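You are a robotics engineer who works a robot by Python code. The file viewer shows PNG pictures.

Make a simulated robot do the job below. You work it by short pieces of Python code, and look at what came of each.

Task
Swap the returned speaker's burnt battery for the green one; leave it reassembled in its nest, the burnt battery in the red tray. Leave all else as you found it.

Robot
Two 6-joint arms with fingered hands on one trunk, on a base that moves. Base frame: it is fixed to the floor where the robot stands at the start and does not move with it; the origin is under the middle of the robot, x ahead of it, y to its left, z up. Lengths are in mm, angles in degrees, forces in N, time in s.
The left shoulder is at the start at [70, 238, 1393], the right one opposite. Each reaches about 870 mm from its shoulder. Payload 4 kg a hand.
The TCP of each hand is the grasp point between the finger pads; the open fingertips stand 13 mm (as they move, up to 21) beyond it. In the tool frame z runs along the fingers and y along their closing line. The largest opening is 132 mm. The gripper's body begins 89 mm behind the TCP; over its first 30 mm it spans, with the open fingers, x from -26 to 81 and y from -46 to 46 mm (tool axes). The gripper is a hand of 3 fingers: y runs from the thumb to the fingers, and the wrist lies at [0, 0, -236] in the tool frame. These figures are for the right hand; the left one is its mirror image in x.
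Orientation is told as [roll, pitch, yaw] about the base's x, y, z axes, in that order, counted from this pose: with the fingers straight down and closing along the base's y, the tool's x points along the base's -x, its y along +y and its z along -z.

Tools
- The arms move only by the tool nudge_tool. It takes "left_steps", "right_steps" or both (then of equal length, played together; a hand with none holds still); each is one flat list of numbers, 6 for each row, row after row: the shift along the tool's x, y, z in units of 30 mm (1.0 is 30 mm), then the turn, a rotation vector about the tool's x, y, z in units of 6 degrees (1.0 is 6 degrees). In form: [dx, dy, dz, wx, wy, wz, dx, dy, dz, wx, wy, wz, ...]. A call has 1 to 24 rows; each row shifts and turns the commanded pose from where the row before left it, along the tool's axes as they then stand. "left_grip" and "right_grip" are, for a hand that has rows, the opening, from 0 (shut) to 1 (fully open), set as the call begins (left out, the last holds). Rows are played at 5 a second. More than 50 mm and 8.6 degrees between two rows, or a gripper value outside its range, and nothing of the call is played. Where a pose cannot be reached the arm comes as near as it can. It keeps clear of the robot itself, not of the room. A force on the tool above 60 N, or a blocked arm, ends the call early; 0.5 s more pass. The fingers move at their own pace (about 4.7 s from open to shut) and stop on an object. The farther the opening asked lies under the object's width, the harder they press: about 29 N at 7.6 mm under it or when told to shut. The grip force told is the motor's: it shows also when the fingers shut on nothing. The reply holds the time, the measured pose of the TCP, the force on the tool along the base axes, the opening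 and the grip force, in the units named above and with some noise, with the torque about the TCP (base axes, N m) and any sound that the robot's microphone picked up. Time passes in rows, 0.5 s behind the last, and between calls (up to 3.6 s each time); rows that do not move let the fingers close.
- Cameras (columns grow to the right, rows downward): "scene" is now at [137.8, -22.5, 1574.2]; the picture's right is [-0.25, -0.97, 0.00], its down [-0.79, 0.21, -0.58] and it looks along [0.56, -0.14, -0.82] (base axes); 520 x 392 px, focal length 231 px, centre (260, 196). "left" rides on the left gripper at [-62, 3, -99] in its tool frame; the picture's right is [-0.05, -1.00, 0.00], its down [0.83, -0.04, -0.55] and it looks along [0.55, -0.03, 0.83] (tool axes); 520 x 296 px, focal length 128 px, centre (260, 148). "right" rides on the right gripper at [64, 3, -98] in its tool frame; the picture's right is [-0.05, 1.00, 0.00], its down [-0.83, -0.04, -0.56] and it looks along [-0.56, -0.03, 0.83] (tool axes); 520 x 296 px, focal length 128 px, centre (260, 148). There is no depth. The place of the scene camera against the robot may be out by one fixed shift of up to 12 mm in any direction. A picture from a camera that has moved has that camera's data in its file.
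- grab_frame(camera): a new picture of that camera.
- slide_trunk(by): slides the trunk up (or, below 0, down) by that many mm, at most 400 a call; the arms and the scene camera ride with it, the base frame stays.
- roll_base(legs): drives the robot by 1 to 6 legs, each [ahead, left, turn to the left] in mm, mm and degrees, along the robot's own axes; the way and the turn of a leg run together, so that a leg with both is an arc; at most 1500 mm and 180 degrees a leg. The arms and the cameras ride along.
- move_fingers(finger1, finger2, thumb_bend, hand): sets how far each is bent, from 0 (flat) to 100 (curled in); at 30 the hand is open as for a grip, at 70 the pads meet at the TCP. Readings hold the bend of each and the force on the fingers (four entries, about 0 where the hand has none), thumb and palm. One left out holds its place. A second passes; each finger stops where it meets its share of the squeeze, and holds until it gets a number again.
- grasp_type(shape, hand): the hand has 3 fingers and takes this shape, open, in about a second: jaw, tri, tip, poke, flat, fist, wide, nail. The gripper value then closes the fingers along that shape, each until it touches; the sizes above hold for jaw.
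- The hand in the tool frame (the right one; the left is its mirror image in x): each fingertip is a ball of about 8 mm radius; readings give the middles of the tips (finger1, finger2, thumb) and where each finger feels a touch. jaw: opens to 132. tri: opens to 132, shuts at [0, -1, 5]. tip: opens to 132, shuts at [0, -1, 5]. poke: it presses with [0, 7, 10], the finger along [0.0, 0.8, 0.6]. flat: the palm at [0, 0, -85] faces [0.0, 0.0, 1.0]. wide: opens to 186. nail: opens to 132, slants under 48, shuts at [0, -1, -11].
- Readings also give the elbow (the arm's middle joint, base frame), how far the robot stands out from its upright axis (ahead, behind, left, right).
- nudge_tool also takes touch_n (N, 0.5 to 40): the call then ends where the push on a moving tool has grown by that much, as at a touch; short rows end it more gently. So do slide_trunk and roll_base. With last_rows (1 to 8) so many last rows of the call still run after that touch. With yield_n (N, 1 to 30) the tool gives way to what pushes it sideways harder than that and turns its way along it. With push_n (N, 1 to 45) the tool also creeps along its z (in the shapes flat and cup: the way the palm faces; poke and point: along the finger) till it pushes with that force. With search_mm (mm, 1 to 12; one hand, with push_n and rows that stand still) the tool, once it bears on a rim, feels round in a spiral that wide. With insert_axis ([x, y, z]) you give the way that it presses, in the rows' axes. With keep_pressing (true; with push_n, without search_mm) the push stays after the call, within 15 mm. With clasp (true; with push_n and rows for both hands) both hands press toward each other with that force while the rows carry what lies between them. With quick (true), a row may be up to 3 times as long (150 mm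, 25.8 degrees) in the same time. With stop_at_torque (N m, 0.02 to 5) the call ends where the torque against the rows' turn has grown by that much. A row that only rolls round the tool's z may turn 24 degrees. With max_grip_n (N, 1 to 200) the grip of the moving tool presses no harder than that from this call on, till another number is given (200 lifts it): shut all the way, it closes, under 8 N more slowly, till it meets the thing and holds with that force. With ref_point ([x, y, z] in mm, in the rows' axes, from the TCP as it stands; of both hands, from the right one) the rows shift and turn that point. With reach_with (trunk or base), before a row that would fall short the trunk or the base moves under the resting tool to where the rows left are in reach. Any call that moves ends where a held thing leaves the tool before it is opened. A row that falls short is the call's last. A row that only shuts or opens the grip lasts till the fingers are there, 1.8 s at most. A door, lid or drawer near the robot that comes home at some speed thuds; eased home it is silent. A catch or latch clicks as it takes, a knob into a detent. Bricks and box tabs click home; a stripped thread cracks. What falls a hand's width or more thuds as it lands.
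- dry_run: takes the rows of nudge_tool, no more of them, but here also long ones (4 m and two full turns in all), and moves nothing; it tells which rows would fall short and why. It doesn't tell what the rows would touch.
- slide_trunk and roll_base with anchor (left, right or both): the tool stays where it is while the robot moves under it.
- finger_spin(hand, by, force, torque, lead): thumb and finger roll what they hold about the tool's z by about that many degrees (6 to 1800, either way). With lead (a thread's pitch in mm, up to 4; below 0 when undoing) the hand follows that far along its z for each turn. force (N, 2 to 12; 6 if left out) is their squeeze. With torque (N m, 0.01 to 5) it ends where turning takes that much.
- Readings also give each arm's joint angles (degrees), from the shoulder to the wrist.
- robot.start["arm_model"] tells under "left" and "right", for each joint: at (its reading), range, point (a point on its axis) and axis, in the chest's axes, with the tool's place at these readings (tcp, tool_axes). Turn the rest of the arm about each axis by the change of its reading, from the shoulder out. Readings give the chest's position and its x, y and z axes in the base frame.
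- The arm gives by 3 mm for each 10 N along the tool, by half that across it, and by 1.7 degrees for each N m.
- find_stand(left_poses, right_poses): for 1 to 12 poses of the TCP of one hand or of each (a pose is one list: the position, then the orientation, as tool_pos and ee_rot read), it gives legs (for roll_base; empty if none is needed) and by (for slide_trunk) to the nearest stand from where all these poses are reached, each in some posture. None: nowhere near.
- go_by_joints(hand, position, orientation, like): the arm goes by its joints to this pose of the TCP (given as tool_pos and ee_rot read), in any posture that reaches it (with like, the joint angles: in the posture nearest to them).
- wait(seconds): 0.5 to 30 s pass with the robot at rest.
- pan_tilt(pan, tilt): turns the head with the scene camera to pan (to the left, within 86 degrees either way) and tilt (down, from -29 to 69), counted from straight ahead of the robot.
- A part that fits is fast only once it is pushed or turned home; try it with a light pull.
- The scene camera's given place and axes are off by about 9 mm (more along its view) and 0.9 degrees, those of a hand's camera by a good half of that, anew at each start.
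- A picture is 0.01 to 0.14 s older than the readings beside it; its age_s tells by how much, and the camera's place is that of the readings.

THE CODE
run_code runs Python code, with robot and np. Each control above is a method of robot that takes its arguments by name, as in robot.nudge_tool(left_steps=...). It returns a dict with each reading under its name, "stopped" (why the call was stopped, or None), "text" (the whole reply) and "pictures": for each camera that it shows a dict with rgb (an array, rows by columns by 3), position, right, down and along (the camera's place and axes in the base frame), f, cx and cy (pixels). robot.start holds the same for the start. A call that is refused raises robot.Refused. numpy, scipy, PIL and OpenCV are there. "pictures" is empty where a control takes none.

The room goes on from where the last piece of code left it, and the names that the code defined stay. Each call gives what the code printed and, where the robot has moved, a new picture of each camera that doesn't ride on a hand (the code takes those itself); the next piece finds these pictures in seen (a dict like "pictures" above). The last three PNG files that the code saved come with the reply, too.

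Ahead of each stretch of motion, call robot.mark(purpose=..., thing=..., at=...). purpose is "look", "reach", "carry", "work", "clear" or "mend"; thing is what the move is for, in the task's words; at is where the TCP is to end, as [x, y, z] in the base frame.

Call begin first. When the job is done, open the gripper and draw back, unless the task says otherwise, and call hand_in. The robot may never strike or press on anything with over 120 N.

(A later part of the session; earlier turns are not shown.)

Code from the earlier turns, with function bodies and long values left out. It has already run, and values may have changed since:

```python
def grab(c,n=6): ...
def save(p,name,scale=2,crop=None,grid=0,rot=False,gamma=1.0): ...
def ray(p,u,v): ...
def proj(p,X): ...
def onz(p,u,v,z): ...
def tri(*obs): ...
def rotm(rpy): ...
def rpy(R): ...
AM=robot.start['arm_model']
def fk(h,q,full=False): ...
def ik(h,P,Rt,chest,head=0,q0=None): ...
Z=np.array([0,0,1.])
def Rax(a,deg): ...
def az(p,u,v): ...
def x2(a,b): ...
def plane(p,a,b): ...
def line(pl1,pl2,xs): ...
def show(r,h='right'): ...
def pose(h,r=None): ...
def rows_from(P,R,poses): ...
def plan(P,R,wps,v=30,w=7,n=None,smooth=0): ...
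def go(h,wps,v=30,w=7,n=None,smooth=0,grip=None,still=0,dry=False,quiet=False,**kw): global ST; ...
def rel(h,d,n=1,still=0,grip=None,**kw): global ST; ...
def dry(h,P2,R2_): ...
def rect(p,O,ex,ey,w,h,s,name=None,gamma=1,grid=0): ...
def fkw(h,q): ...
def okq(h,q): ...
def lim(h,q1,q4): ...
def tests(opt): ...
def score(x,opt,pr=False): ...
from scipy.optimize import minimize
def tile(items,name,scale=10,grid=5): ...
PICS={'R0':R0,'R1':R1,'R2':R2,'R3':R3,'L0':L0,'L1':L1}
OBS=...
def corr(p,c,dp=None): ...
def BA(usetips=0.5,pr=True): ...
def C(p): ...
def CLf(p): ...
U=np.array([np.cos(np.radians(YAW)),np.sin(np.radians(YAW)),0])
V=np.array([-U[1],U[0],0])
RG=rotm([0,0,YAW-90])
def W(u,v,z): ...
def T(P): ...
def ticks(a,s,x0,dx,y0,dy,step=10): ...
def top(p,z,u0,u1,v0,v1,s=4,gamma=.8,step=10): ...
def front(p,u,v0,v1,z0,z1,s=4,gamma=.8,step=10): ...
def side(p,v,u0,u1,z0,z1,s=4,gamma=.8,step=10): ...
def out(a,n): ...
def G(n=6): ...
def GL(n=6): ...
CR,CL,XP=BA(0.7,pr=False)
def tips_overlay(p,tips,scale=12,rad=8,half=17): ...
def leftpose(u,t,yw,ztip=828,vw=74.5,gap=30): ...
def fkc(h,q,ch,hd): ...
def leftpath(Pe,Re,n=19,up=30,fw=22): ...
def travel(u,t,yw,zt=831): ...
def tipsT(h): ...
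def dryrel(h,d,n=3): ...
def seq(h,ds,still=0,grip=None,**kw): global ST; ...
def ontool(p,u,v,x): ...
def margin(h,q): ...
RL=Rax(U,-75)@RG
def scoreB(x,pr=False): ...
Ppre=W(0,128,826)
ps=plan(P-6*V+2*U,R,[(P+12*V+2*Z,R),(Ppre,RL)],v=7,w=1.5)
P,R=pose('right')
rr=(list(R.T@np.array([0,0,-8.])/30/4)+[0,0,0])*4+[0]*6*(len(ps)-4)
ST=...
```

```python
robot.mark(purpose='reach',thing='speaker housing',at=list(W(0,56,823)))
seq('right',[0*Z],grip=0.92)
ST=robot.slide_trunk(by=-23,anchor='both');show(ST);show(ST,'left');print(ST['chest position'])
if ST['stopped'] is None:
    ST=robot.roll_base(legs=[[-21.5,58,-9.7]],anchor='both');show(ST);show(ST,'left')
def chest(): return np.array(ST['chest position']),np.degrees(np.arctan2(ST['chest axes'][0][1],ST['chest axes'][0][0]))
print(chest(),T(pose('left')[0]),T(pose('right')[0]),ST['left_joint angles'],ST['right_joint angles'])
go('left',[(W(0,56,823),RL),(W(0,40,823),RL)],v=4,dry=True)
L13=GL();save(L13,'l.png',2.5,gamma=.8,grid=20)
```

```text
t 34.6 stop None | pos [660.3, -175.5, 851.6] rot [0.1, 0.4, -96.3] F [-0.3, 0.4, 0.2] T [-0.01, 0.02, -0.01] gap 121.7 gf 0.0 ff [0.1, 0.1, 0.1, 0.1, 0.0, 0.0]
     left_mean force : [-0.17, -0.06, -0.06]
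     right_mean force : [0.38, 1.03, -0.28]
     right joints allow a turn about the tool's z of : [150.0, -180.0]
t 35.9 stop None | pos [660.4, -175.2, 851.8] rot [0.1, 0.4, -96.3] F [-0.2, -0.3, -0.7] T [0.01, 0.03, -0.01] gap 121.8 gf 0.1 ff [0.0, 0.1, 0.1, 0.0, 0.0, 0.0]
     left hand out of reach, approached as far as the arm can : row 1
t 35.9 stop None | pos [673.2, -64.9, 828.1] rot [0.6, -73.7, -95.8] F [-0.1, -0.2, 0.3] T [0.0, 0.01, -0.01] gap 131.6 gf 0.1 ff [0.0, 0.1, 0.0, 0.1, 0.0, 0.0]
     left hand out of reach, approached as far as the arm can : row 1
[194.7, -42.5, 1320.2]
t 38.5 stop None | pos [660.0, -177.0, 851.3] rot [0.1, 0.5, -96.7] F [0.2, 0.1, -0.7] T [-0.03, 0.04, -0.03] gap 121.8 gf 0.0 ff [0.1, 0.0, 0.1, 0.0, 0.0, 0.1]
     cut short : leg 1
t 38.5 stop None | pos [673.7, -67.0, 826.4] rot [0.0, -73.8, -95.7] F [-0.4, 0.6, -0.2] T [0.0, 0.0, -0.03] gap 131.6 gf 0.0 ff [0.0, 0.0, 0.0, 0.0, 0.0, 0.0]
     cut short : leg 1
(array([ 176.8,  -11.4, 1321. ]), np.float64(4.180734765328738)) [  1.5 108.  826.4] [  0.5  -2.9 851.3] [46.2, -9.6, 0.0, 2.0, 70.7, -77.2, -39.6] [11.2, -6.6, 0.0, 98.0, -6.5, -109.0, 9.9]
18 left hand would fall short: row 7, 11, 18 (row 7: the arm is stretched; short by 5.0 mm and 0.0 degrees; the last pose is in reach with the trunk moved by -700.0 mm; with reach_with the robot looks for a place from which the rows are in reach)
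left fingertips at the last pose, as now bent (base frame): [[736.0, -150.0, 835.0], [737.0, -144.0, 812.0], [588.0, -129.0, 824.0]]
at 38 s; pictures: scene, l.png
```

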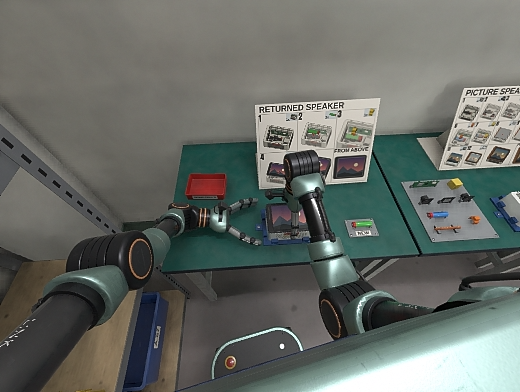

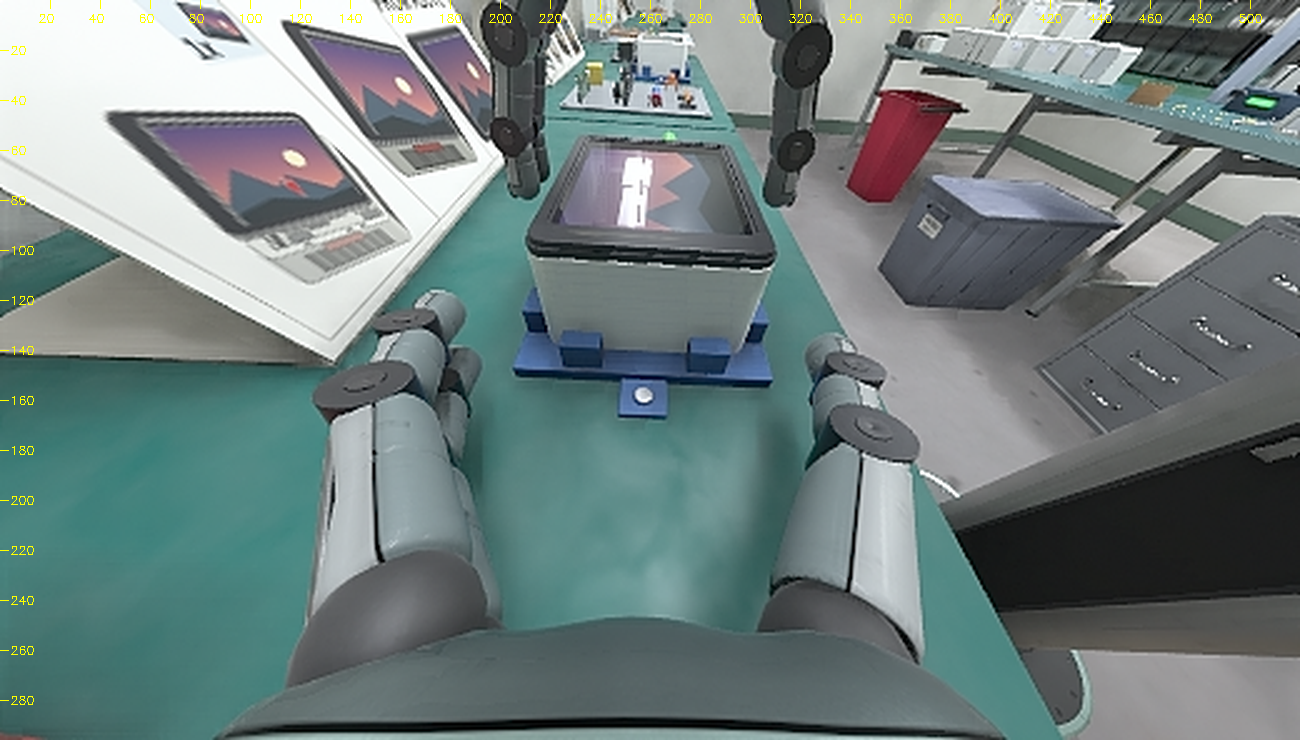

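```python
ch,hd=chest()
q=np.array(ST['left_joint angles']);Pm,Rm=fkw('left',q);P,R=pose('left');print('model err',Pm-P)
Rc=np.array(ST['chest axes']).T
sh=Rc@np.array(AM['left']['point'][1])+ch
def wd(P,R): return np.linalg.norm(P-236.4*R[:,2]-sh)
print('now',wd(P,R),wd(Pm,Rm),[ (q4,round(wd(*fkw('left',np.r_[q[:3],q4,q[4:]])),1)) for q4 in (2,6,10.7,20,30)])
for t in (68,70,72,74,76):
    R=Rax(U,-t)@RG
    print(t,[round(wd(W(0,v,823),R),1) for v in (108,90,70,57,50)],ik('left',W(0,50,823),R,ch,hd,q),ik('left',W(0,50,823),R,ch,hd,[35,-10,0,40,40,-75,-20]))
for P,tl in [(W(0,0,851),0),(W(0,0,875),0),(W(-5,22,810),0),(W(-5,22,865),3),((728,-410,790),0)]:
    print(T(P),*ik('right',P,Rax(U,tl)@RG,ch,hd))
```

```text
model err [-2.4 -0.2  2.3]
now 640.7611683499644 637.0221802504457 [(2, np.float64(637.0)), (6, np.float64(638.3)), (10.7, np.float64(638.9)), (20, np.float64(636.8)), (30, np.float64(629.9))]
68 [np.float64(629.9), np.float64(630.9), np.float64(632.6), np.float64(634.0), np.float64(634.9)] (array([ 46.7, -15.6,   0. ,   2. ,  64.3, -69.3, -35.2]), 1.7) (array([ 35.7, -16. ,   0. ,  23.4,  58.2, -74.6, -25.4]), 0.0)
70 [np.float64(634.8), np.float64(635.7), np.float64(637.3), np.float64(638.7), np.float64(639.5)] (array([ 41.7, -15.3,   0. ,  10.7,  63.6, -72.3, -32.2]), 0.6) (array([ 41.7, -15.3,   0. ,  10.7,  63.6, -72.3, -32.2]), 0.6)
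72 [np.float64(639.9), np.float64(640.7), np.float64(642.2), np.float64(643.5), np.float64(644.3)] (array([ 41.2, -15. ,   0. ,  10.7,  65.4, -73. , -33.4]), 4.4) (array([ 41.2, -15. ,   0. ,  10.7,  65.4, -73. , -33.4]), 4.4)
74 [np.float64(645.1), np.float64(645.8), np.float64(647.2), np.float64(648.5), np.float64(649.3)] (array([ 40.7, -14.7,   0. ,  10.7,  67.2, -73.8, -34.4]), 8.4) (array([ 40.7, -14.7,   0. ,  10.7,  67.2, -73.8, -34.4]), 8.4)
76 [np.float64(650.4), np.float64(651.1), np.float64(652.4), np.float64(653.6), np.float64(654.4)] (array([ 40.2, -14.5,   0. ,  10.7,  68.9, -74.5, -35.4]), 12.4) (array([ 40.2, -14.5,   0. ,  10.7,  68.9, -74.5, -35.4]), 12.4)
[  0.   0. 851.] [  11.7   -7.2    0.    96.5   -7.4 -108.3    9.9] 0.0
[  0.   0. 875.] [  12.8   -7.6    0.    99.5   -8.  -112.4    9.4] 0.0
[ -5.  22. 810.] [  10.4  -10.2    0.    90.1  -10.2 -100.6   10.8] 0.0
[ -5.  22. 865.] [  11.7   -9.5    0.    98.7   -6.8 -109.9   10.3] 0.0
[  94.9 -226.5  790. ] [ 24.2  23.7   0.   61.3  21.6 -87.7  -0.4] 0.0
at 38 s; pictures: none, as the robot has not moved
```

```python
RL=Rax(U,-71.2)@RG
go('left',[(W(0.5,57,823.3),RL),(W(0.5,45,823.3),RL)],v=6,dry=True)
go('left',[(W(0.8,57,823.3),RL)],v=9,grip=0.93)
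print(T(pose('left')[0]),tipsT('left'),ST['left_joint angles'],T(pose('right')[0]))
L14=GL();save(L14,'l.png',2.5,gamma=.8,grid=20);R14=G();save(R14,'r.png',2.5,gamma=.8,grid=20)
```

```text
11 every row is in reach
left fingertips at the last pose, as now bent (base frame): [[737.0, -146.0, 835.0], [738.0, -138.0, 812.0], [589.0, -124.0, 823.0]]
t 40.2 stop None | pos [668.4, -117.2, 822.1] rot [-0.4, -71.1, -95.9] F [0.5, 0.5, 0.4] T [-0.05, -0.01, 0.0] gap 121.8 gf 0.1 ff [0.1, 0.0, 0.0, 0.0, 0.0, 0.0]
     left joints allow a turn about the tool's z of : [140.0, -200.0]
[  2.   57.5 822.1] [[ 71.3  48.7 831.9]
 [ 70.9  57.2 808.9]
 [-68.9  53.  820.8]] [42.4, -14.6, 0.0, 9.3, 65.4, -73.0, -33.7] [  0.8  -3.  851.1]
at 40 s; pictures: scene, l.png, r.png
```

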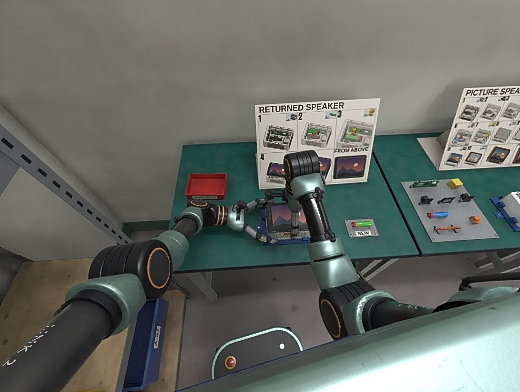

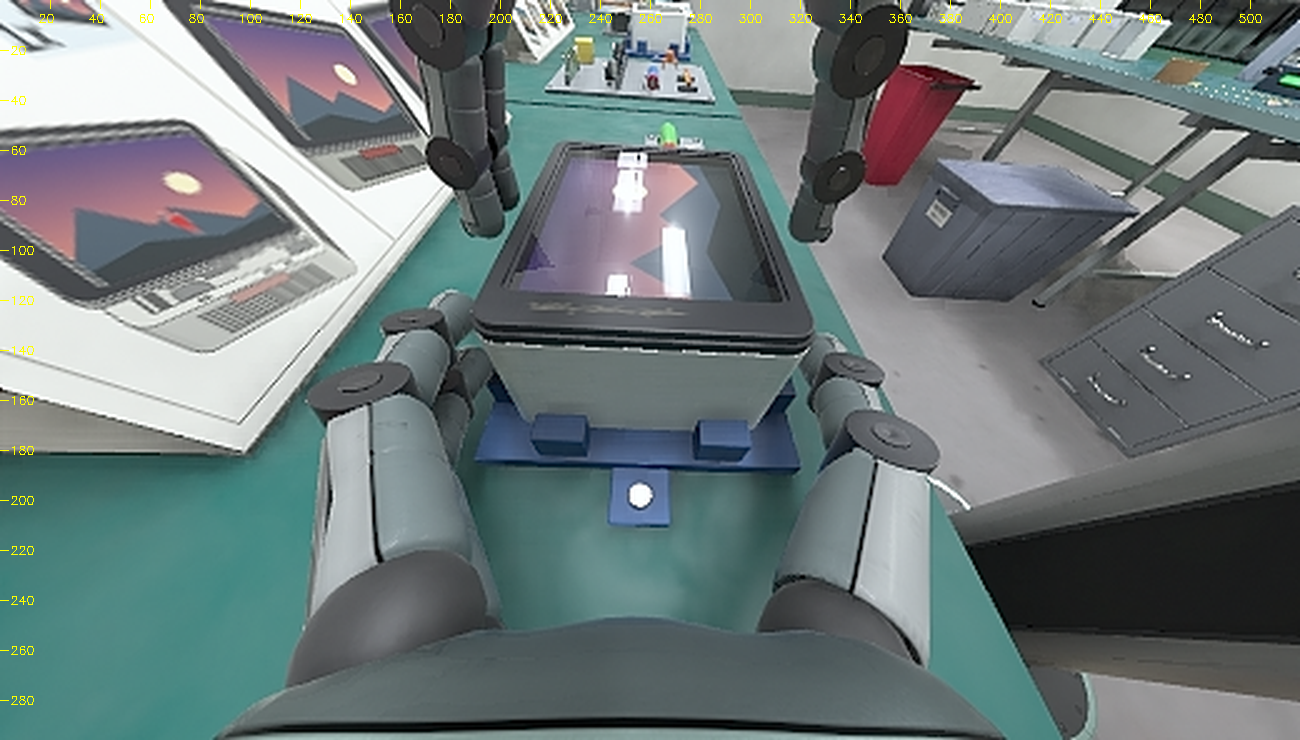

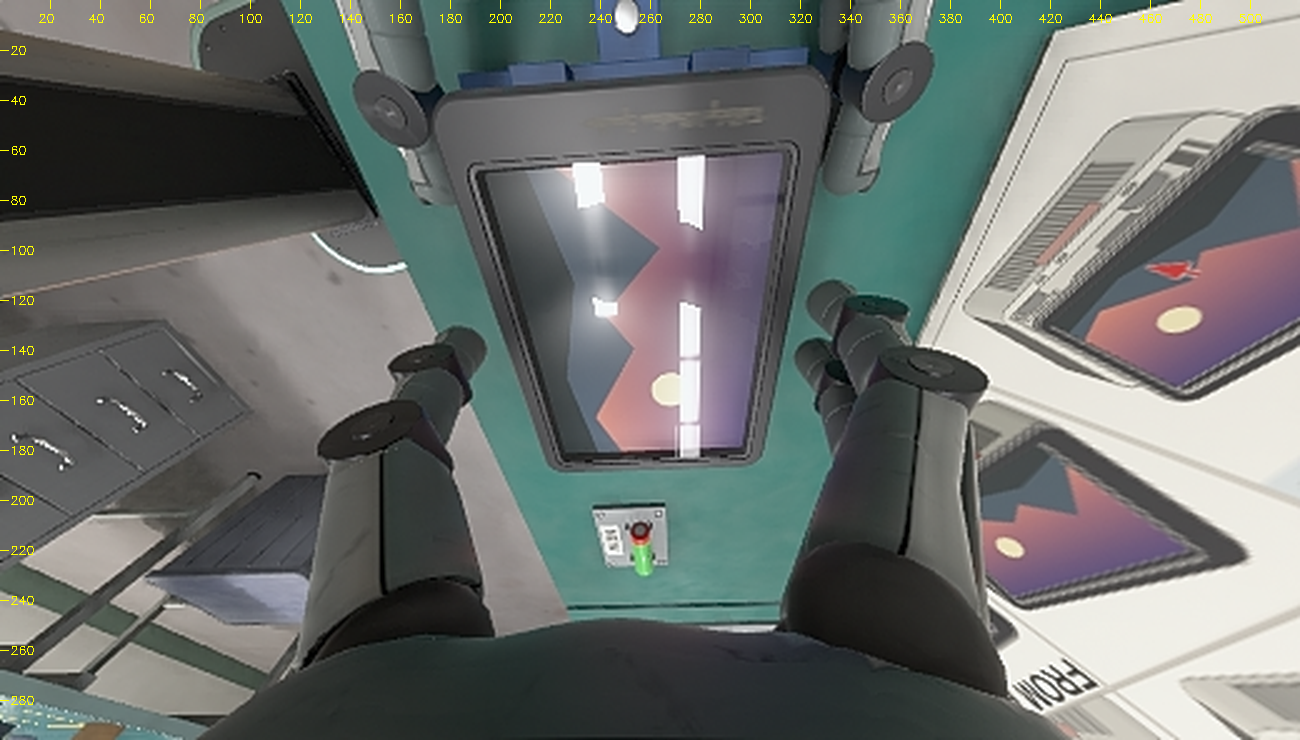

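```python
robot.mark(purpose='work',thing='speaker housing',at=list(W(1,55,823)))
seq('left',[2*Z-0.5*U,0*Z,0*Z,0*Z,0*Z,0*Z,-2*V-0.3*Z,-2*V-0.3*Z],still=2,grip=0.6,max_grip_n=28)
print(T(pose('left')[0]),tipsT('left'),ST['left_joint angles'],T(pose('right')[0]))
def touchT(h):
    P,R=pose(h);return [None if t is None else T(P+R@np.array(t)) for t in ST.get(h+'_touch',[])]
print(touchT('left'))
L15=GL();save(L15,'l.png',4,(130,30,400,220),gamma=.8,grid=20)
```

```text
t 42.3 stop None | pos [667.8, -118.1, 823.9] rot [-0.4, -71.1, -96.3] F [0.4, 6.2, 0.2] T [0.01, 0.02, -0.16] gap 102.2 gf 27.8 ff [13.5, 13.6, 0.1, 0.1, 27.3, 0.0]
     left_mean force : [0.01, 5.88, 0.61]
     left_touch : [[-12.0, 52.6, 5.9], [11.9, 52.6, 5.6], [-0.2, -54.6, 2.3]]
     right_mean force : [-0.69, -0.12, 0.36]
     left joints allow a turn about the tool's z of : [140.0, -200.0]
[  1.5  56.5 823.9] [[ 59.2  46.7 833.3]
 [ 59.6  55.3 811.3]
 [-58.6  51.9 822. ]] [38.5, -14.9, 0.0, 17.2, 63.1, -74.9, -29.8] [ -0.2  -2.7 851.6]
[array([ 54.1,  47. , 833.2]), array([ 54.1,  55. , 810.7]), array([-53.1,  54.4, 823.5])]
at 42 s; pictures: scene, l.png
```

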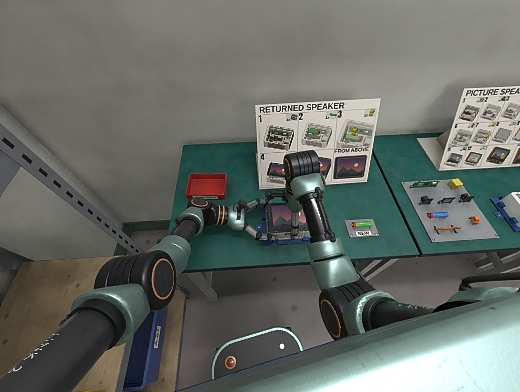

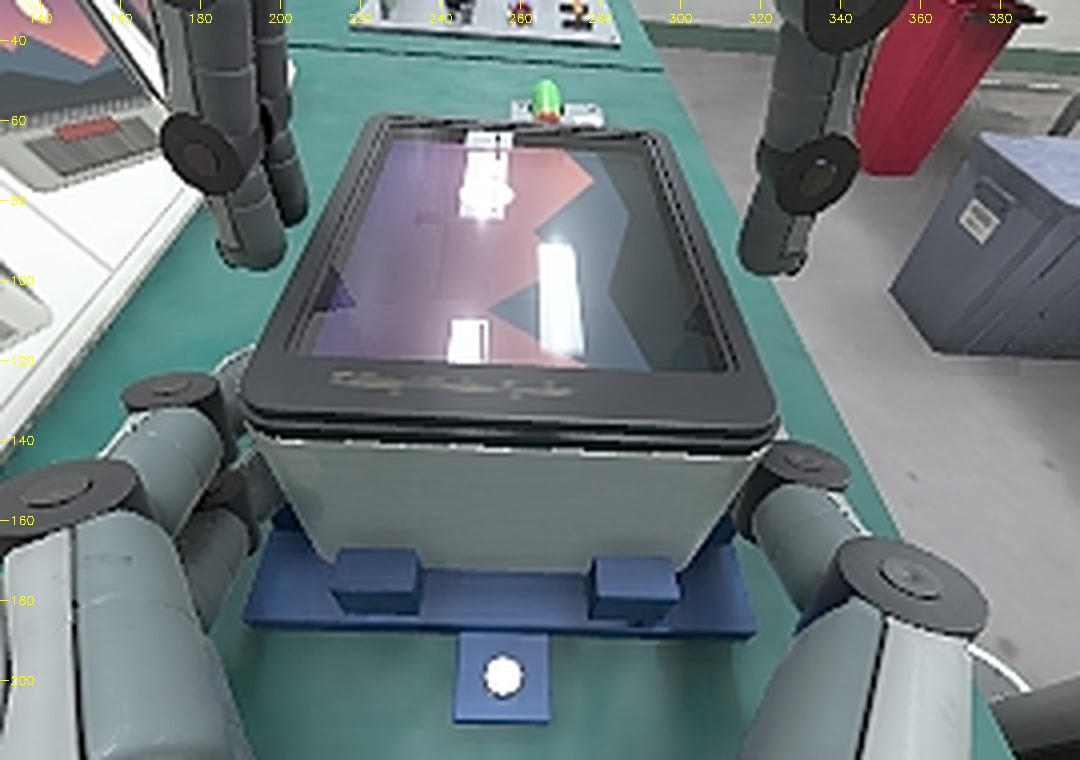

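```python
def both(dl,dr,**kw):
    global ST
    n=max(len(dl),len(dr));a={}
    for h,ds in (('left',dl),('right',dr)):
        P,R=pose(h);rows=[]
        for d in list(ds)+[0*Z]*(n-len(ds)): rows+=list(R.T@np.array(d,float)/30)+[0,0,0]
        a[h+'_steps']=[float(x) for x in rows]
    ST=robot.nudge_tool(**a,**kw);show(ST,'left');show(ST,'right')
robot.mark(purpose='work',thing='speaker cover',at=list(W(0.5,-2,862)))
both([-1.5*V-0.5*Z+0.3*U]*2,[0.7*U+1*V-0.4*Z,0*Z],right_grip=0.84)
seq('right',[0*Z]*2,still=2,grip=0.7,max_grip_n=20)
COVER_SEAT=pose('right');print(T(COVER_SEAT[0]),touchT('right'));R16=G();L16=GL()
seq('right',[2*Z]*5,still=2);show(ST,'left')
L17=GL();tile([(L16,(170,30,350,210),4),(L17,(170,30,350,210),4)],'l.png',grid=10)
```

```text
t 43.4 stop None | pos [668.1, -118.5, 823.6] rot [-0.3, -71.1, -96.2] F [-0.1, 10.9, 2.8] T [0.01, 0.02, -0.15] gap 101.5 gf 28.0 ff [13.0, 13.3, 0.0, 0.0, 27.7, 0.1]
     left_touch : [[-11.7, 53.0, 5.7], [11.5, 53.6, 4.6], [-0.1, -54.8, 1.2]]
     right_touch : [[10.9, 54.1, 5.9], [-12.2, 53.9, 5.7], [0.6, -54.0, 4.2]]
     left joints allow a turn about the tool's z of : [140.0, -200.0]
     right joints allow a turn about the tool's z of : [160.0, -180.0]
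t 43.4 stop None | pos [660.6, -173.8, 851.3] rot [0.0, 0.3, -96.6] F [2.0, -0.2, 0.3] T [0.03, 0.04, -0.01] gap 108.4 gf 0.4 ff [2.1, 2.2, 0.0, 0.1, 2.6, 0.0]
     left_touch : [[-11.7, 53.0, 5.7], [11.5, 53.6, 4.6], [-0.1, -54.8, 1.2]]
     right_touch : [[10.9, 54.1, 5.9], [-12.2, 53.9, 5.7], [0.6, -54.0, 4.2]]
     left joints allow a turn about the tool's z of : [140.0, -200.0]
     right joints allow a turn about the tool's z of : [160.0, -180.0]
t 44.5 stop None | pos [660.4, -173.7, 851.2] rot [0.2, 0.3, -96.7] F [2.2, 0.1, -0.2] T [0.03, -0.09, 0.02] gap 103.8 gf 19.5 ff [9.8, 9.8, 0.1, 0.1, 17.7, 0.0]
     left_mean force : [-0.41, 9.96, 3.05]
     left_touch : [[-12.1, 52.5, 5.8], [11.7, 53.3, 6.3], [0.1, -54.9, 0.9]]
     right_mean force : [1.42, 0.16, -0.02]
     right_touch : [[10.8, 54.1, 5.6], [-11.9, 54.2, 6.4], [0.0, -53.6, 4.1]]
     right joints allow a turn about the tool's z of : [160.0, -180.0]
[  0.6   0.5 851.2] [array([ 54.7,  11.2, 845.8]), array([ 54.8, -11.5, 844.9]), array([-53. ,   0.6, 846.9])]
t 46.0 stop None | pos [660.6, -173.9, 854.7] rot [-0.2, 0.2, -96.6] F [3.3, -0.7, -16.2] T [0.0, 0.04, 0.01] gap 103.6 gf 19.6 ff [10.3, 10.3, 0.0, 0.0, 17.3, 0.1]
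     left_mean force : [-3.31, 11.51, 10.19]
     left_touch : [[-12.3, 52.4, 6.3], [12.7, 51.9, 4.7], [0.0, -56.1, 0.1]]
     right_mean force : [3.46, -0.47, -16.57]
     right_touch : [[10.9, 54.2, 5.8], [-11.3, 53.8, 5.6], [-0.7, -54.2, 4.0]]
     right joints allow a turn about the tool's z of : [160.0, -180.0]
t 46.0 stop None | pos [670.2, -118.9, 826.2] rot [-0.2, -71.3, -96.4] F [-2.6, 12.1, 9.2] T [0.0, 0.03, -0.06] gap 100.3 gf 27.5 ff [12.0, 12.1, 0.0, 0.1, 29.0, 0.0]
     left_mean force : [-3.31, 11.51, 10.19]
     left_touch : [[-12.3, 52.4, 6.3], [12.7, 51.9, 4.7], [0.0, -56.1, 0.1]]
     right_mean force : [3.46, -0.47, -16.57]
     right_touch : [[10.9, 54.2, 5.8], [-11.3, 53.8, 5.6], [-0.7, -54.2, 4.0]]
     right joints allow a turn about the tool's z of : [160.0, -180.0]
at 46 s; pictures: scene, l.png
```

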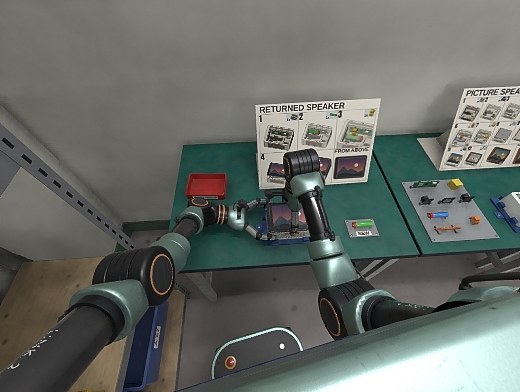

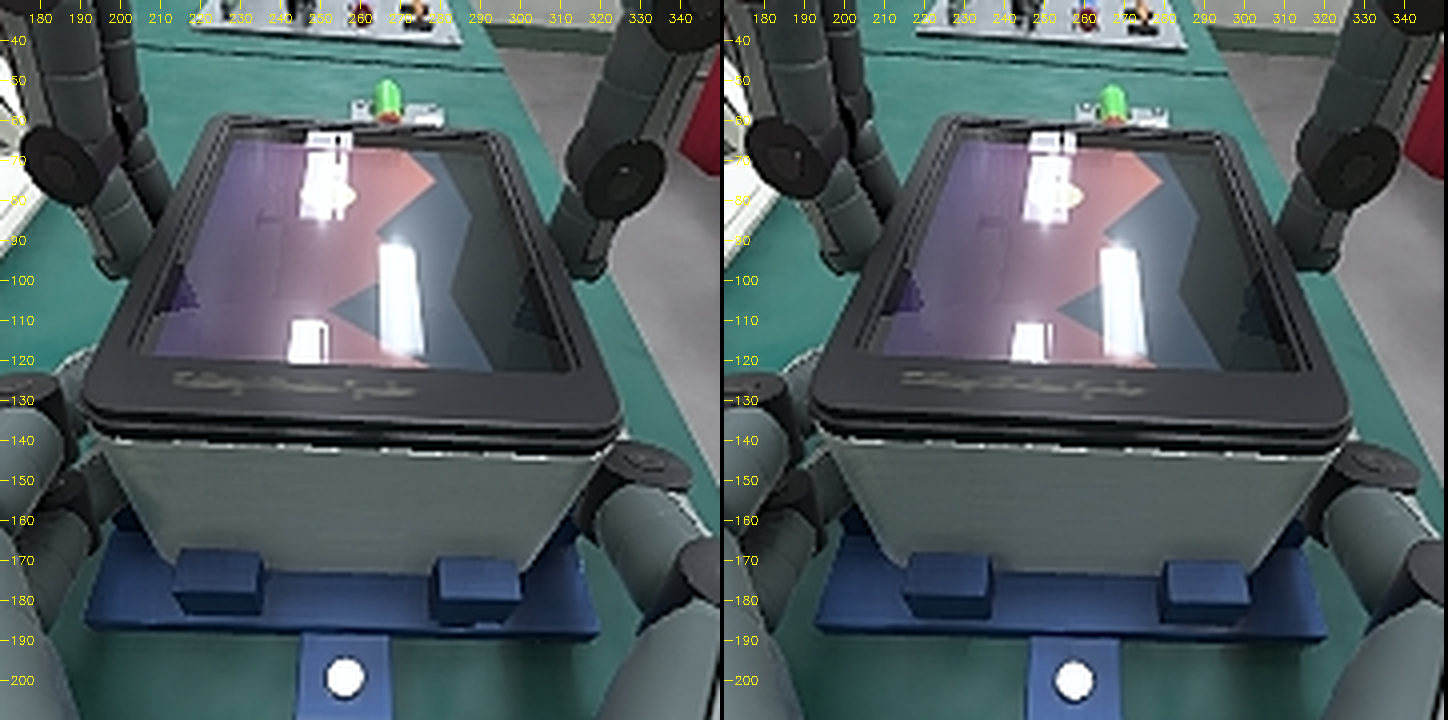

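```python
both([0*Z]+[-0.8*Z+0.3*U]*3+[0*Z]*2,[0*Z]+[1.5*Z]*3+[0*Z]*2,right_grip=0.6,max_grip_n=28)
print(touchT('right'),T(pose('right')[0]),T(pose('left')[0]))
L18=GL();tile([(L17,(170,30,350,210),4),(L18,(170,30,350,210),4)],'l.png',grid=10)
```

```text
t 48.2 stop None | pos [669.1, -117.8, 824.8] rot [-0.2, -71.0, -96.3] F [1.9, 8.1, 4.5] T [-0.03, 0.04, -0.18] gap 100.3 gf 27.9 ff [13.9, 14.7, 0.0, 0.0, 27.0, 0.1]
     left_mean force : [2.14, 8.1, 4.85]
     left_touch : [[-12.1, 51.7, 5.9], [12.2, 52.8, 5.3], [0.1, -55.6, 1.5]]
     right_mean force : [0.11, 0.01, -1.44]
     right_touch : [[10.7, 53.6, 6.2], [-12.0, 54.5, 5.9], [-0.5, -54.5, 3.6]]
     left joints allow a turn about the tool's z of : [0.0, 0.0]
     right joints allow a turn about the tool's z of : [160.0, -180.0]
     heard : pop
t 48.2 stop None | pos [661.9, -175.1, 866.2] rot [0.0, 0.3, -96.6] F [-0.6, 0.7, -2.0] T [-0.03, 0.04, 0.0] gap 101.9 gf 27.7 ff [13.1, 13.1, 0.0, 0.0, 26.2, 0.0]
     left_mean force : [2.14, 8.1, 4.85]
     left_touch : [[-12.1, 51.7, 5.9], [12.2, 52.8, 5.3], [0.1, -55.6, 1.5]]
     right_mean force : [0.11, 0.01, -1.44]
     right_touch : [[10.7, 53.6, 6.2], [-12.0, 54.5, 5.9], [-0.5, -54.5, 3.6]]
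     left joints allow a turn about the tool's z of : [0.0, 0.0]
     right joints allow a turn about the tool's z of : [160.0, -180.0]
     heard : pop
[array([ 55.8,  10. , 860.1]), array([ 56.7, -12.7, 860.2]), array([-52.3,  -1.2, 862.6])] [  2.2  -0.8 866.2] [  2.8  57.  824.8]
at 48 s; pictures: scene, l.png
```

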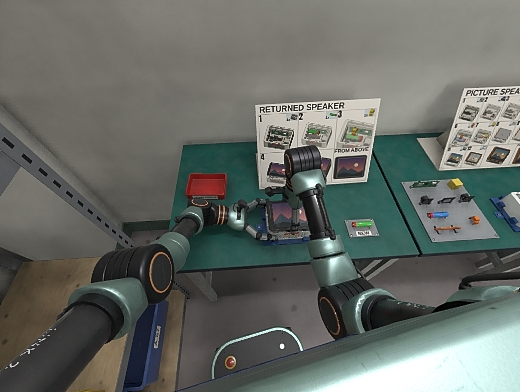

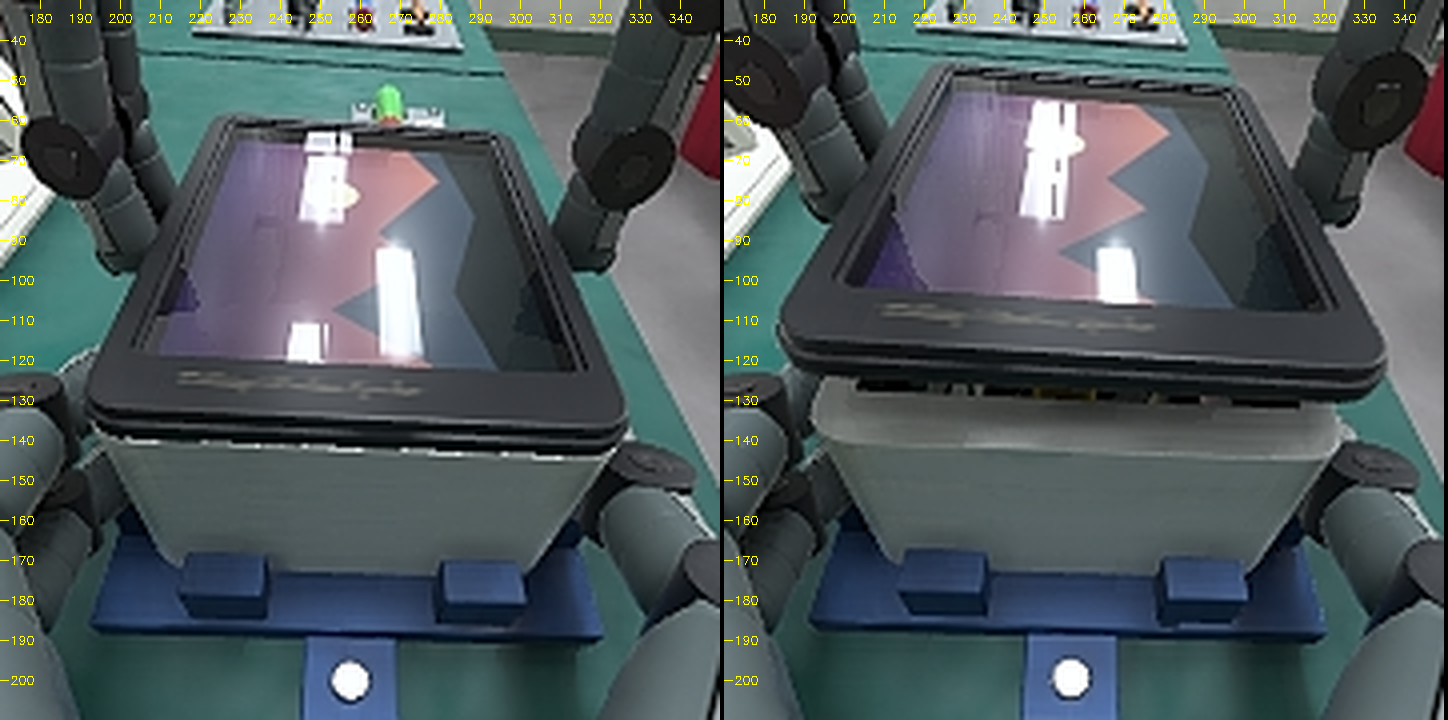

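```python
R18=G()
RC=pose('right')[1]
robot.mark(purpose='carry',thing='speaker cover',at=list(W(78,-186,798)))
wps=[(W(2,-2,882),RG),(W(62,-165,882),RG),(W(78,-186,860),RG),(W(78,-186,815),RG)]
go('right',wps,v=20,smooth=1,dry=True)
go('right',wps,v=20,smooth=1)
R19=G(3)
seq('right',[-3*Z]*10,touch_n=2.5);print(T(pose('right')[0]))
R20=G();L20=GL(10);S20=grab('scene',8)
save(R20,'r.png',2,gamma=.8,grid=20);save(L20,'l.png',8,(185,45,335,155),gamma=.7,grid=10)
```

```text
14 every row is in reach
right fingertips at the last pose, as now bent (base frame): [[774.0, -364.0, 808.0], [771.0, -388.0, 808.0], [655.0, -362.0, 809.0]]
t 51.5 stop None | pos [714.1, -369.0, 814.8] rot [0.1, -0.1, -96.6] F [0.3, -0.1, -1.1] T [-0.01, 0.03, -0.01] gap 101.5 gf 28.3 ff [13.1, 13.2, 0.0, 0.1, 26.2, 0.1]
     left_touch : [[-12.0, 51.1, 5.5], [11.8, 53.5, 5.9], [-0.7, -56.1, 1.0]]
     right_touch : [[11.4, 53.9, 5.6], [-12.5, 53.6, 5.7], [0.5, -54.4, 4.0]]
     right joints allow a turn about the tool's z of : [160.0, -170.0]
t 53.4 stop stopped in row 7 (right hand): the force on the tool changed by as much as was asked; the commanded pose now lies on the row's line, as far along as the tool got | pos [713.9, -371.7, 797.2] rot [-0.1, 0.0, -96.6] F [1.2, 0.2, 0.2] T [0.0, 0.07, 0.02] gap 101.4 gf 28.2 ff [13.3, 13.3, 0.1, 0.1, 26.0, 0.0]
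     left_touch : [[-12.5, 52.3, 6.2], [13.1, 51.5, 4.7], [-0.3, -56.2, 1.6]]
     right_touch : [[12.1, 53.3, 6.4], [-11.5, 54.1, 6.3], [0.1, -55.1, 3.5]]
     right joints allow a turn about the tool's z of : [160.0, -170.0]
     stopped in row 7 (right hand) : the force on the tool changed by as much as was asked; the commanded pose now lies on the row's line, as far along as the tool got
[  76.5 -190.1  797.2]
at 53 s; pictures: scene, r.png, l.png
```

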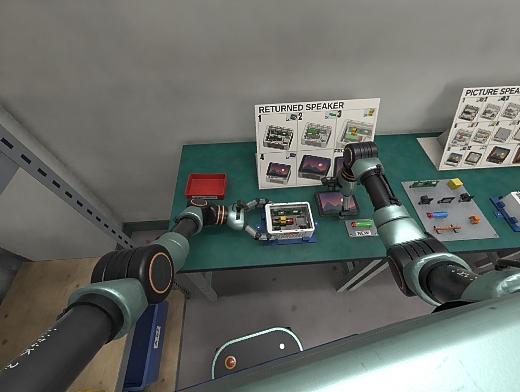

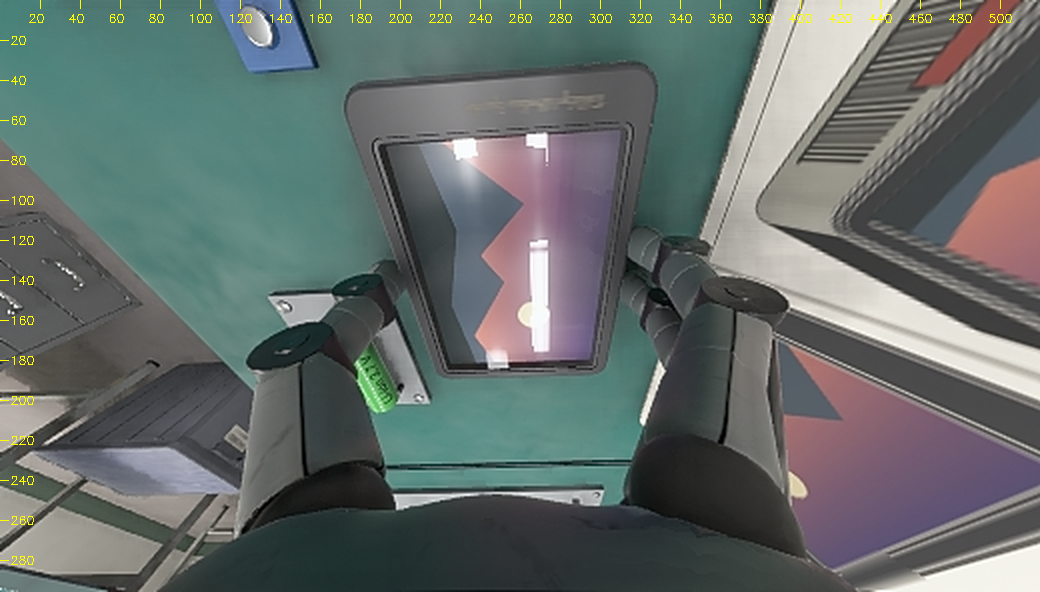

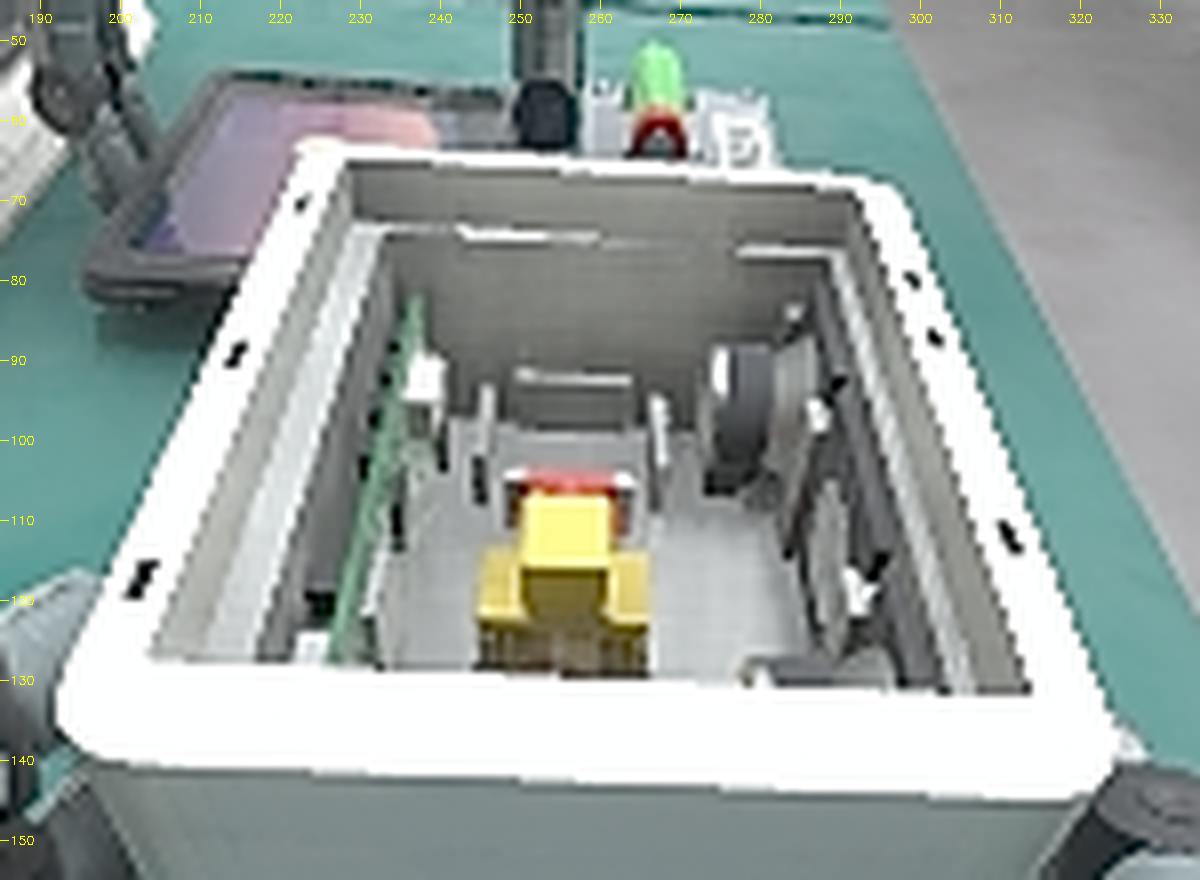

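```python
COVER_PARK=pose('right')
save(S20,'s.png',16,(256,196,322,248),gamma=.8,grid=5)
tile([(L13,(200,45,315,170),6),(L14,(185,50,330,215),5)],'t.png',grid=10)
for p in (L13,L14):
    q=CLf(p);print({n:proj(q,XP[n]) for n in ('screwL','BL','plNR','plFR')})
```

```text
{'screwL': array([258.9, 162.4]), 'BL': array([134.7, 147.9]), 'plNR': array([278.7,  59.4]), 'plFR': array([262.5,  58.5])}
{'screwL': array([258.4, 205.1]), 'BL': array([ 96.4, 187.4]), 'plNR': array([279.5,  56.6]), 'plFR': array([261. ,  55.6])}
at 53 s; pictures: s.png, t.png
```

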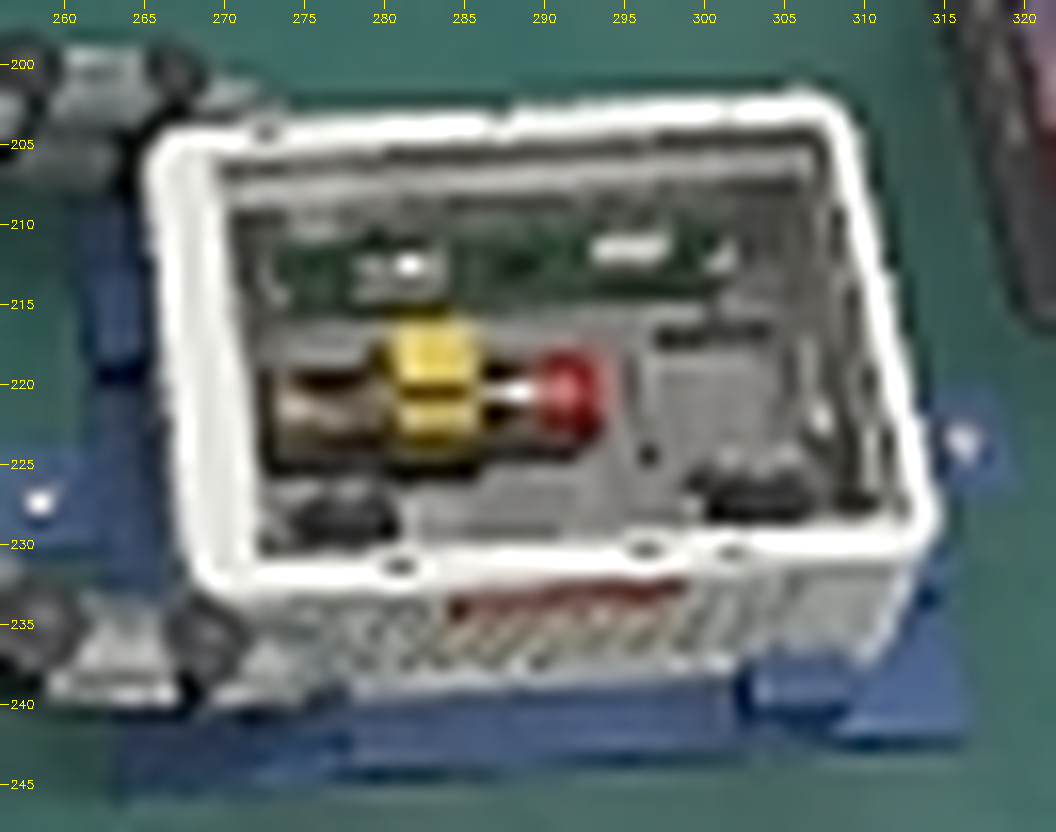

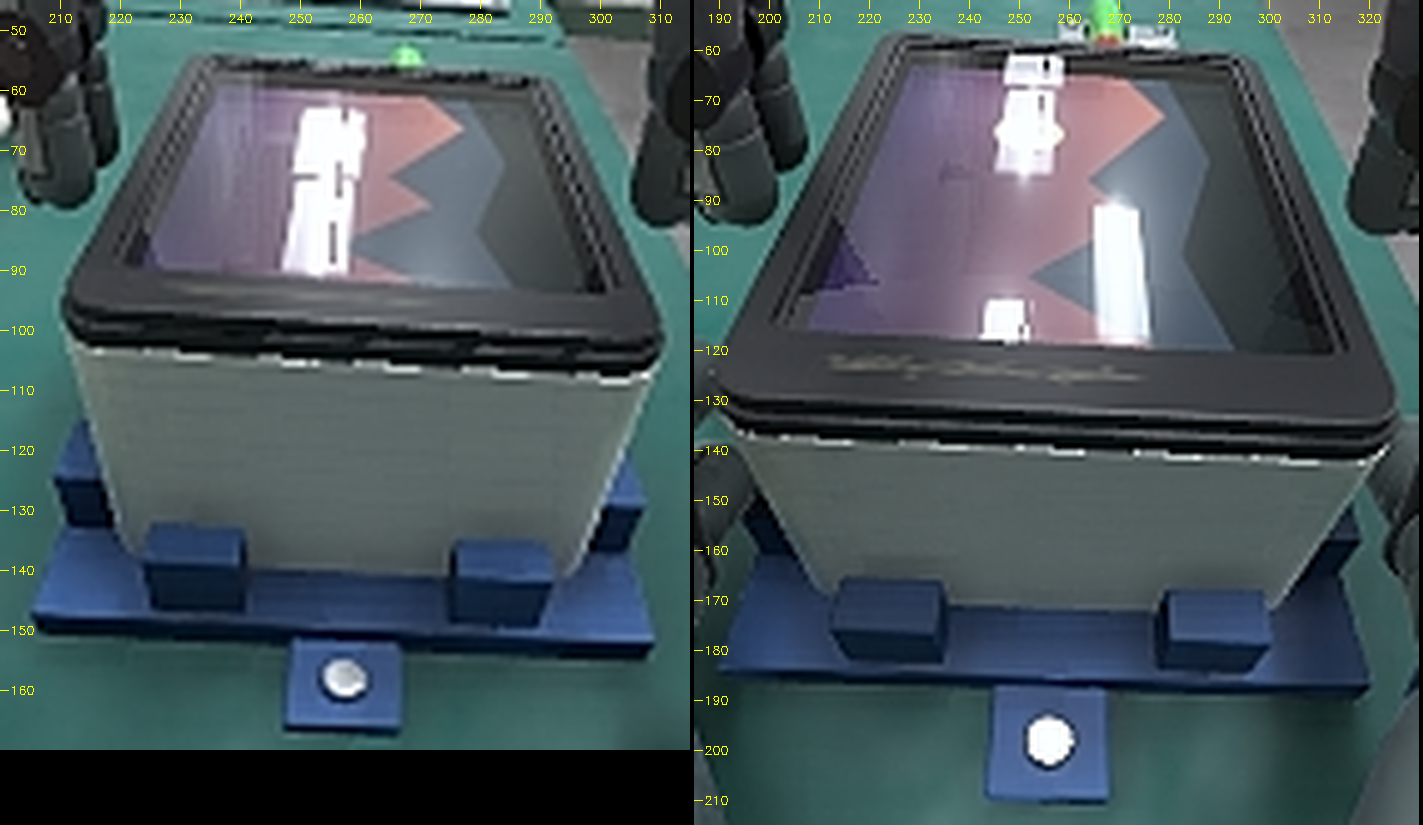

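```python
PICS.update(L13=L13,L14=L14,R20=R20)
OBS['L13']=dict(screwL=(257.5,157.7),BL=(133.8,144.6),peak1=(257.6,85.5),valley1=(272,79),peak2=(264.3,74.3),valley2=(277.6,66.2))
OBS['L14']=dict(screwL=(256,198),BL=(98,180.2),peak1=(251.8,105),peak2=(263.6,86),valley2=(279.4,73.2))
OBS['R20']=dict(screwR=(128.5,13),plNL=(142.8,153),plFR=(209.7,198.8))
CR,CL,XP=BA(0.7)
print({k:T(v) for k,v in XP.items()})
q=CLf(L20)
for n,uv in dict(rimFL=(203.5,127.3),rimNL=(314,131.6),rimFR=(227.7,65),rimNR=(291.7,68.8)).items(): print(n,T(onz(q,*uv,839.5)))
def scenefix(S,pairs):
    S=dict(S);d=np.mean([np.array(uv)-proj(S,X) for X,uv in pairs],0);S['cx']+=d[0];S['cy']+=d[1];print('scene shift',d,[np.array(uv)-proj(S,X) for X,uv in pairs]);return S
Sq=scenefix(S20,[(XP['screwL'],(258.5,227.3)),(XP['screwR'],(316.2,223.5))])
X,e=tri((q,255.8,111.2),(Sq,283.1,218.1));print('clip top',T(X),e)
for uv in [(250.2,116),(261.2,116.2),(251,106.8),(261,106.9)]:print(T(onz(q,*uv,X[2])))
```

```text
R0 0.82 0.24
R1 1.19 0.29
R2 0.43 0.19
R3 0.3 0.15
L0 0.62 0.24
L1 0.82 0.38
R4 0.36 0.2
L13 2.3 0.71
L14 0.46 0.26
R20 0.09 0.06
tip [-0.8 -0.7 -0.8 -0.4]
tip [-1.  -0.4 -0. ]
R [-5.54  2.91 -4.65  0.04  0.09  0.05  0.06] +- [0.62 0.48 0.86 0.11 0.12 0.09 0.34] 
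L [-1.23 -2.67 -5.68  0.43  0.51  0.08  0.04]
BL [ 827.6 -105.8  786.7]
nestNR [ 582.7 -253.9  788.6]
peak1 [ 670.1 -143.9  845.4]
peak2 [ 654.6 -180.1  844.9]
plFL [ 635.1 -379.3  788.6]
plFR [ 625.8 -464.6  788.1]
plNL [ 583.8 -374.1  787.5]
plNR [ 574.2 -457.5  789.2]
screwL [670.6 -75.4 787.3]
screwR [ 648.3 -274.   787.5]
sun [ 666.1 -202.9  844.9]
tc [576.5 245.6 780.2]
valley1 [ 646.  -164.3  845.1]
valley2 [ 629.8 -213.   844.8]
{'BL': array([158.8,  87.1, 786.7]), 'nestNR': array([-67.4, -88.1, 788.6]), 'peak1': array([  6.8,  31.2, 845.4]), 'peak2': array([ -4.5,  -6.5, 844.9]), 'plFL': array([  -1. , -206.6,  788.6]), 'plFR': array([  -0.4, -292.5,  788.1]), 'plNL': array([ -52.5, -207.4,  787.5]), 'plNR': array([ -52.4, -291.4,  789.2]), 'screwL': array([ -0.7,  99.3, 787.3]), 'screwR': array([   0. , -100.6,  787.5]), 'sun': array([  9.6, -27.9, 844.9]), 'tc': array([-131. ,  407.4,  780.2]), 'valley1': array([-14.9,   8.2, 845.1]), 'valley2': array([-25.4, -42.1, 844.8])}
rimFL [ 49.6  54.6 839.5]
rimNL [-49.2  53.5 839.5]
rimFR [ 50.6 -80.  839.5]
rimNR [-47.3 -80.7 839.5]
scene shift [ 2.2 -2.5] [array([0. , 0.1]), array([-0. , -0.1])]
clip top [  4.8  17.2 831.4] [array([-0.1, -0.1]), array([-0. ,  0.1])]
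[ 10.4  26.1 831.4]
[ -1.4  25.6 831.4]
[ 10.4   9.8 831.4]
[ -1.1   9.  831.4]
at 53 s; pictures: none, as the robot has not moved
```

```python
robot.mark(purpose='clear',thing='speaker cover',at=list(W(70,-180,840)))
ST=robot.grasp_type(shape='tip',hand='right');show(ST);print(ST['right_fingertips'])
R21=G(4)
robot.mark(purpose='reach',thing='yellow battery clip',at=list(W(4.6,17.5,833)))
wps=[(W(70,-186,835),RG),(W(35,-120,878),RG),(W(8,-35,880),RG)]
go('right',wps,v=16,smooth=1.5,dry=True)
go('right',[(W(74,-189,822),RG)],v=14)
go('right',wps[1:],v=12,smooth=2,grip=24/132)
print(ST['right_fingertips'],ST['right_bend'])
R22=G(10);L22=GL(10)
save(R22,'r.png',4,(120,10,400,260),gamma=.8,grid=10);save(L22,'l.png',5,(150,0,370,150),gamma=.7,grid=10)
```

```text
t 54.3 stop None | pos [713.9, -371.8, 796.9] rot [0.0, 0.0, -96.6] F [-0.9, -0.6, 0.3] T [-0.02, 0.01, -0.03] gap 129.0 gf 0.0 ff [0.0, 0.0, 0.1, 0.0, 0.1, 0.0]
     left_touch : [[-12.3, 52.9, 6.3], [11.2, 51.6, 5.1], [-0.4, -56.4, 1.1]]
[[12.2, 71.3, 5.5], [-11.9, 71.4, 6.2], [0.2, -70.2, 4.0]]
14 every row is in reach
right fingertips at the last pose, as now bent (base frame): [[736.0, -203.0, 875.0], [733.0, -227.0, 875.0], [593.0, -199.0, 876.0]]
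t 55.9 stop None | pos [711.3, -367.1, 823.8] rot [0.1, -0.1, -96.6] F [0.4, 1.2, -0.5] T [-0.03, 0.01, 0.02] gap 131.6 gf 0.1 ff [0.1, 0.1, 0.1, 0.1, 0.1, 0.0]
     left_touch : [[-12.4, 52.1, 5.5], [12.5, 51.6, 5.6], [0.5, -55.9, 1.6]]
     right joints allow a turn about the tool's z of : [160.0, -170.0]
t 59.7 stop None | pos [663.5, -209.6, 881.5] rot [0.1, -0.1, -96.6] F [0.1, -0.6, -1.2] T [0.01, -0.01, 0.01] gap 25.1 gf 0.0 ff [0.0, 0.0, 0.0, 0.1, 0.0, 0.1]
     left_touch : [[-11.7, 52.0, 5.7], [11.8, 52.0, 4.6], [0.0, -56.0, 0.4]]
     right joints allow a turn about the tool's z of : [160.0, -180.0]
[[11.7, 19.7, 4.7], [-12.7, 20.4, 4.5], [-0.1, -20.8, 4.4]] [63.0, 63.0, 62.0]
at 60 s; pictures: scene, r.png, l.png
```

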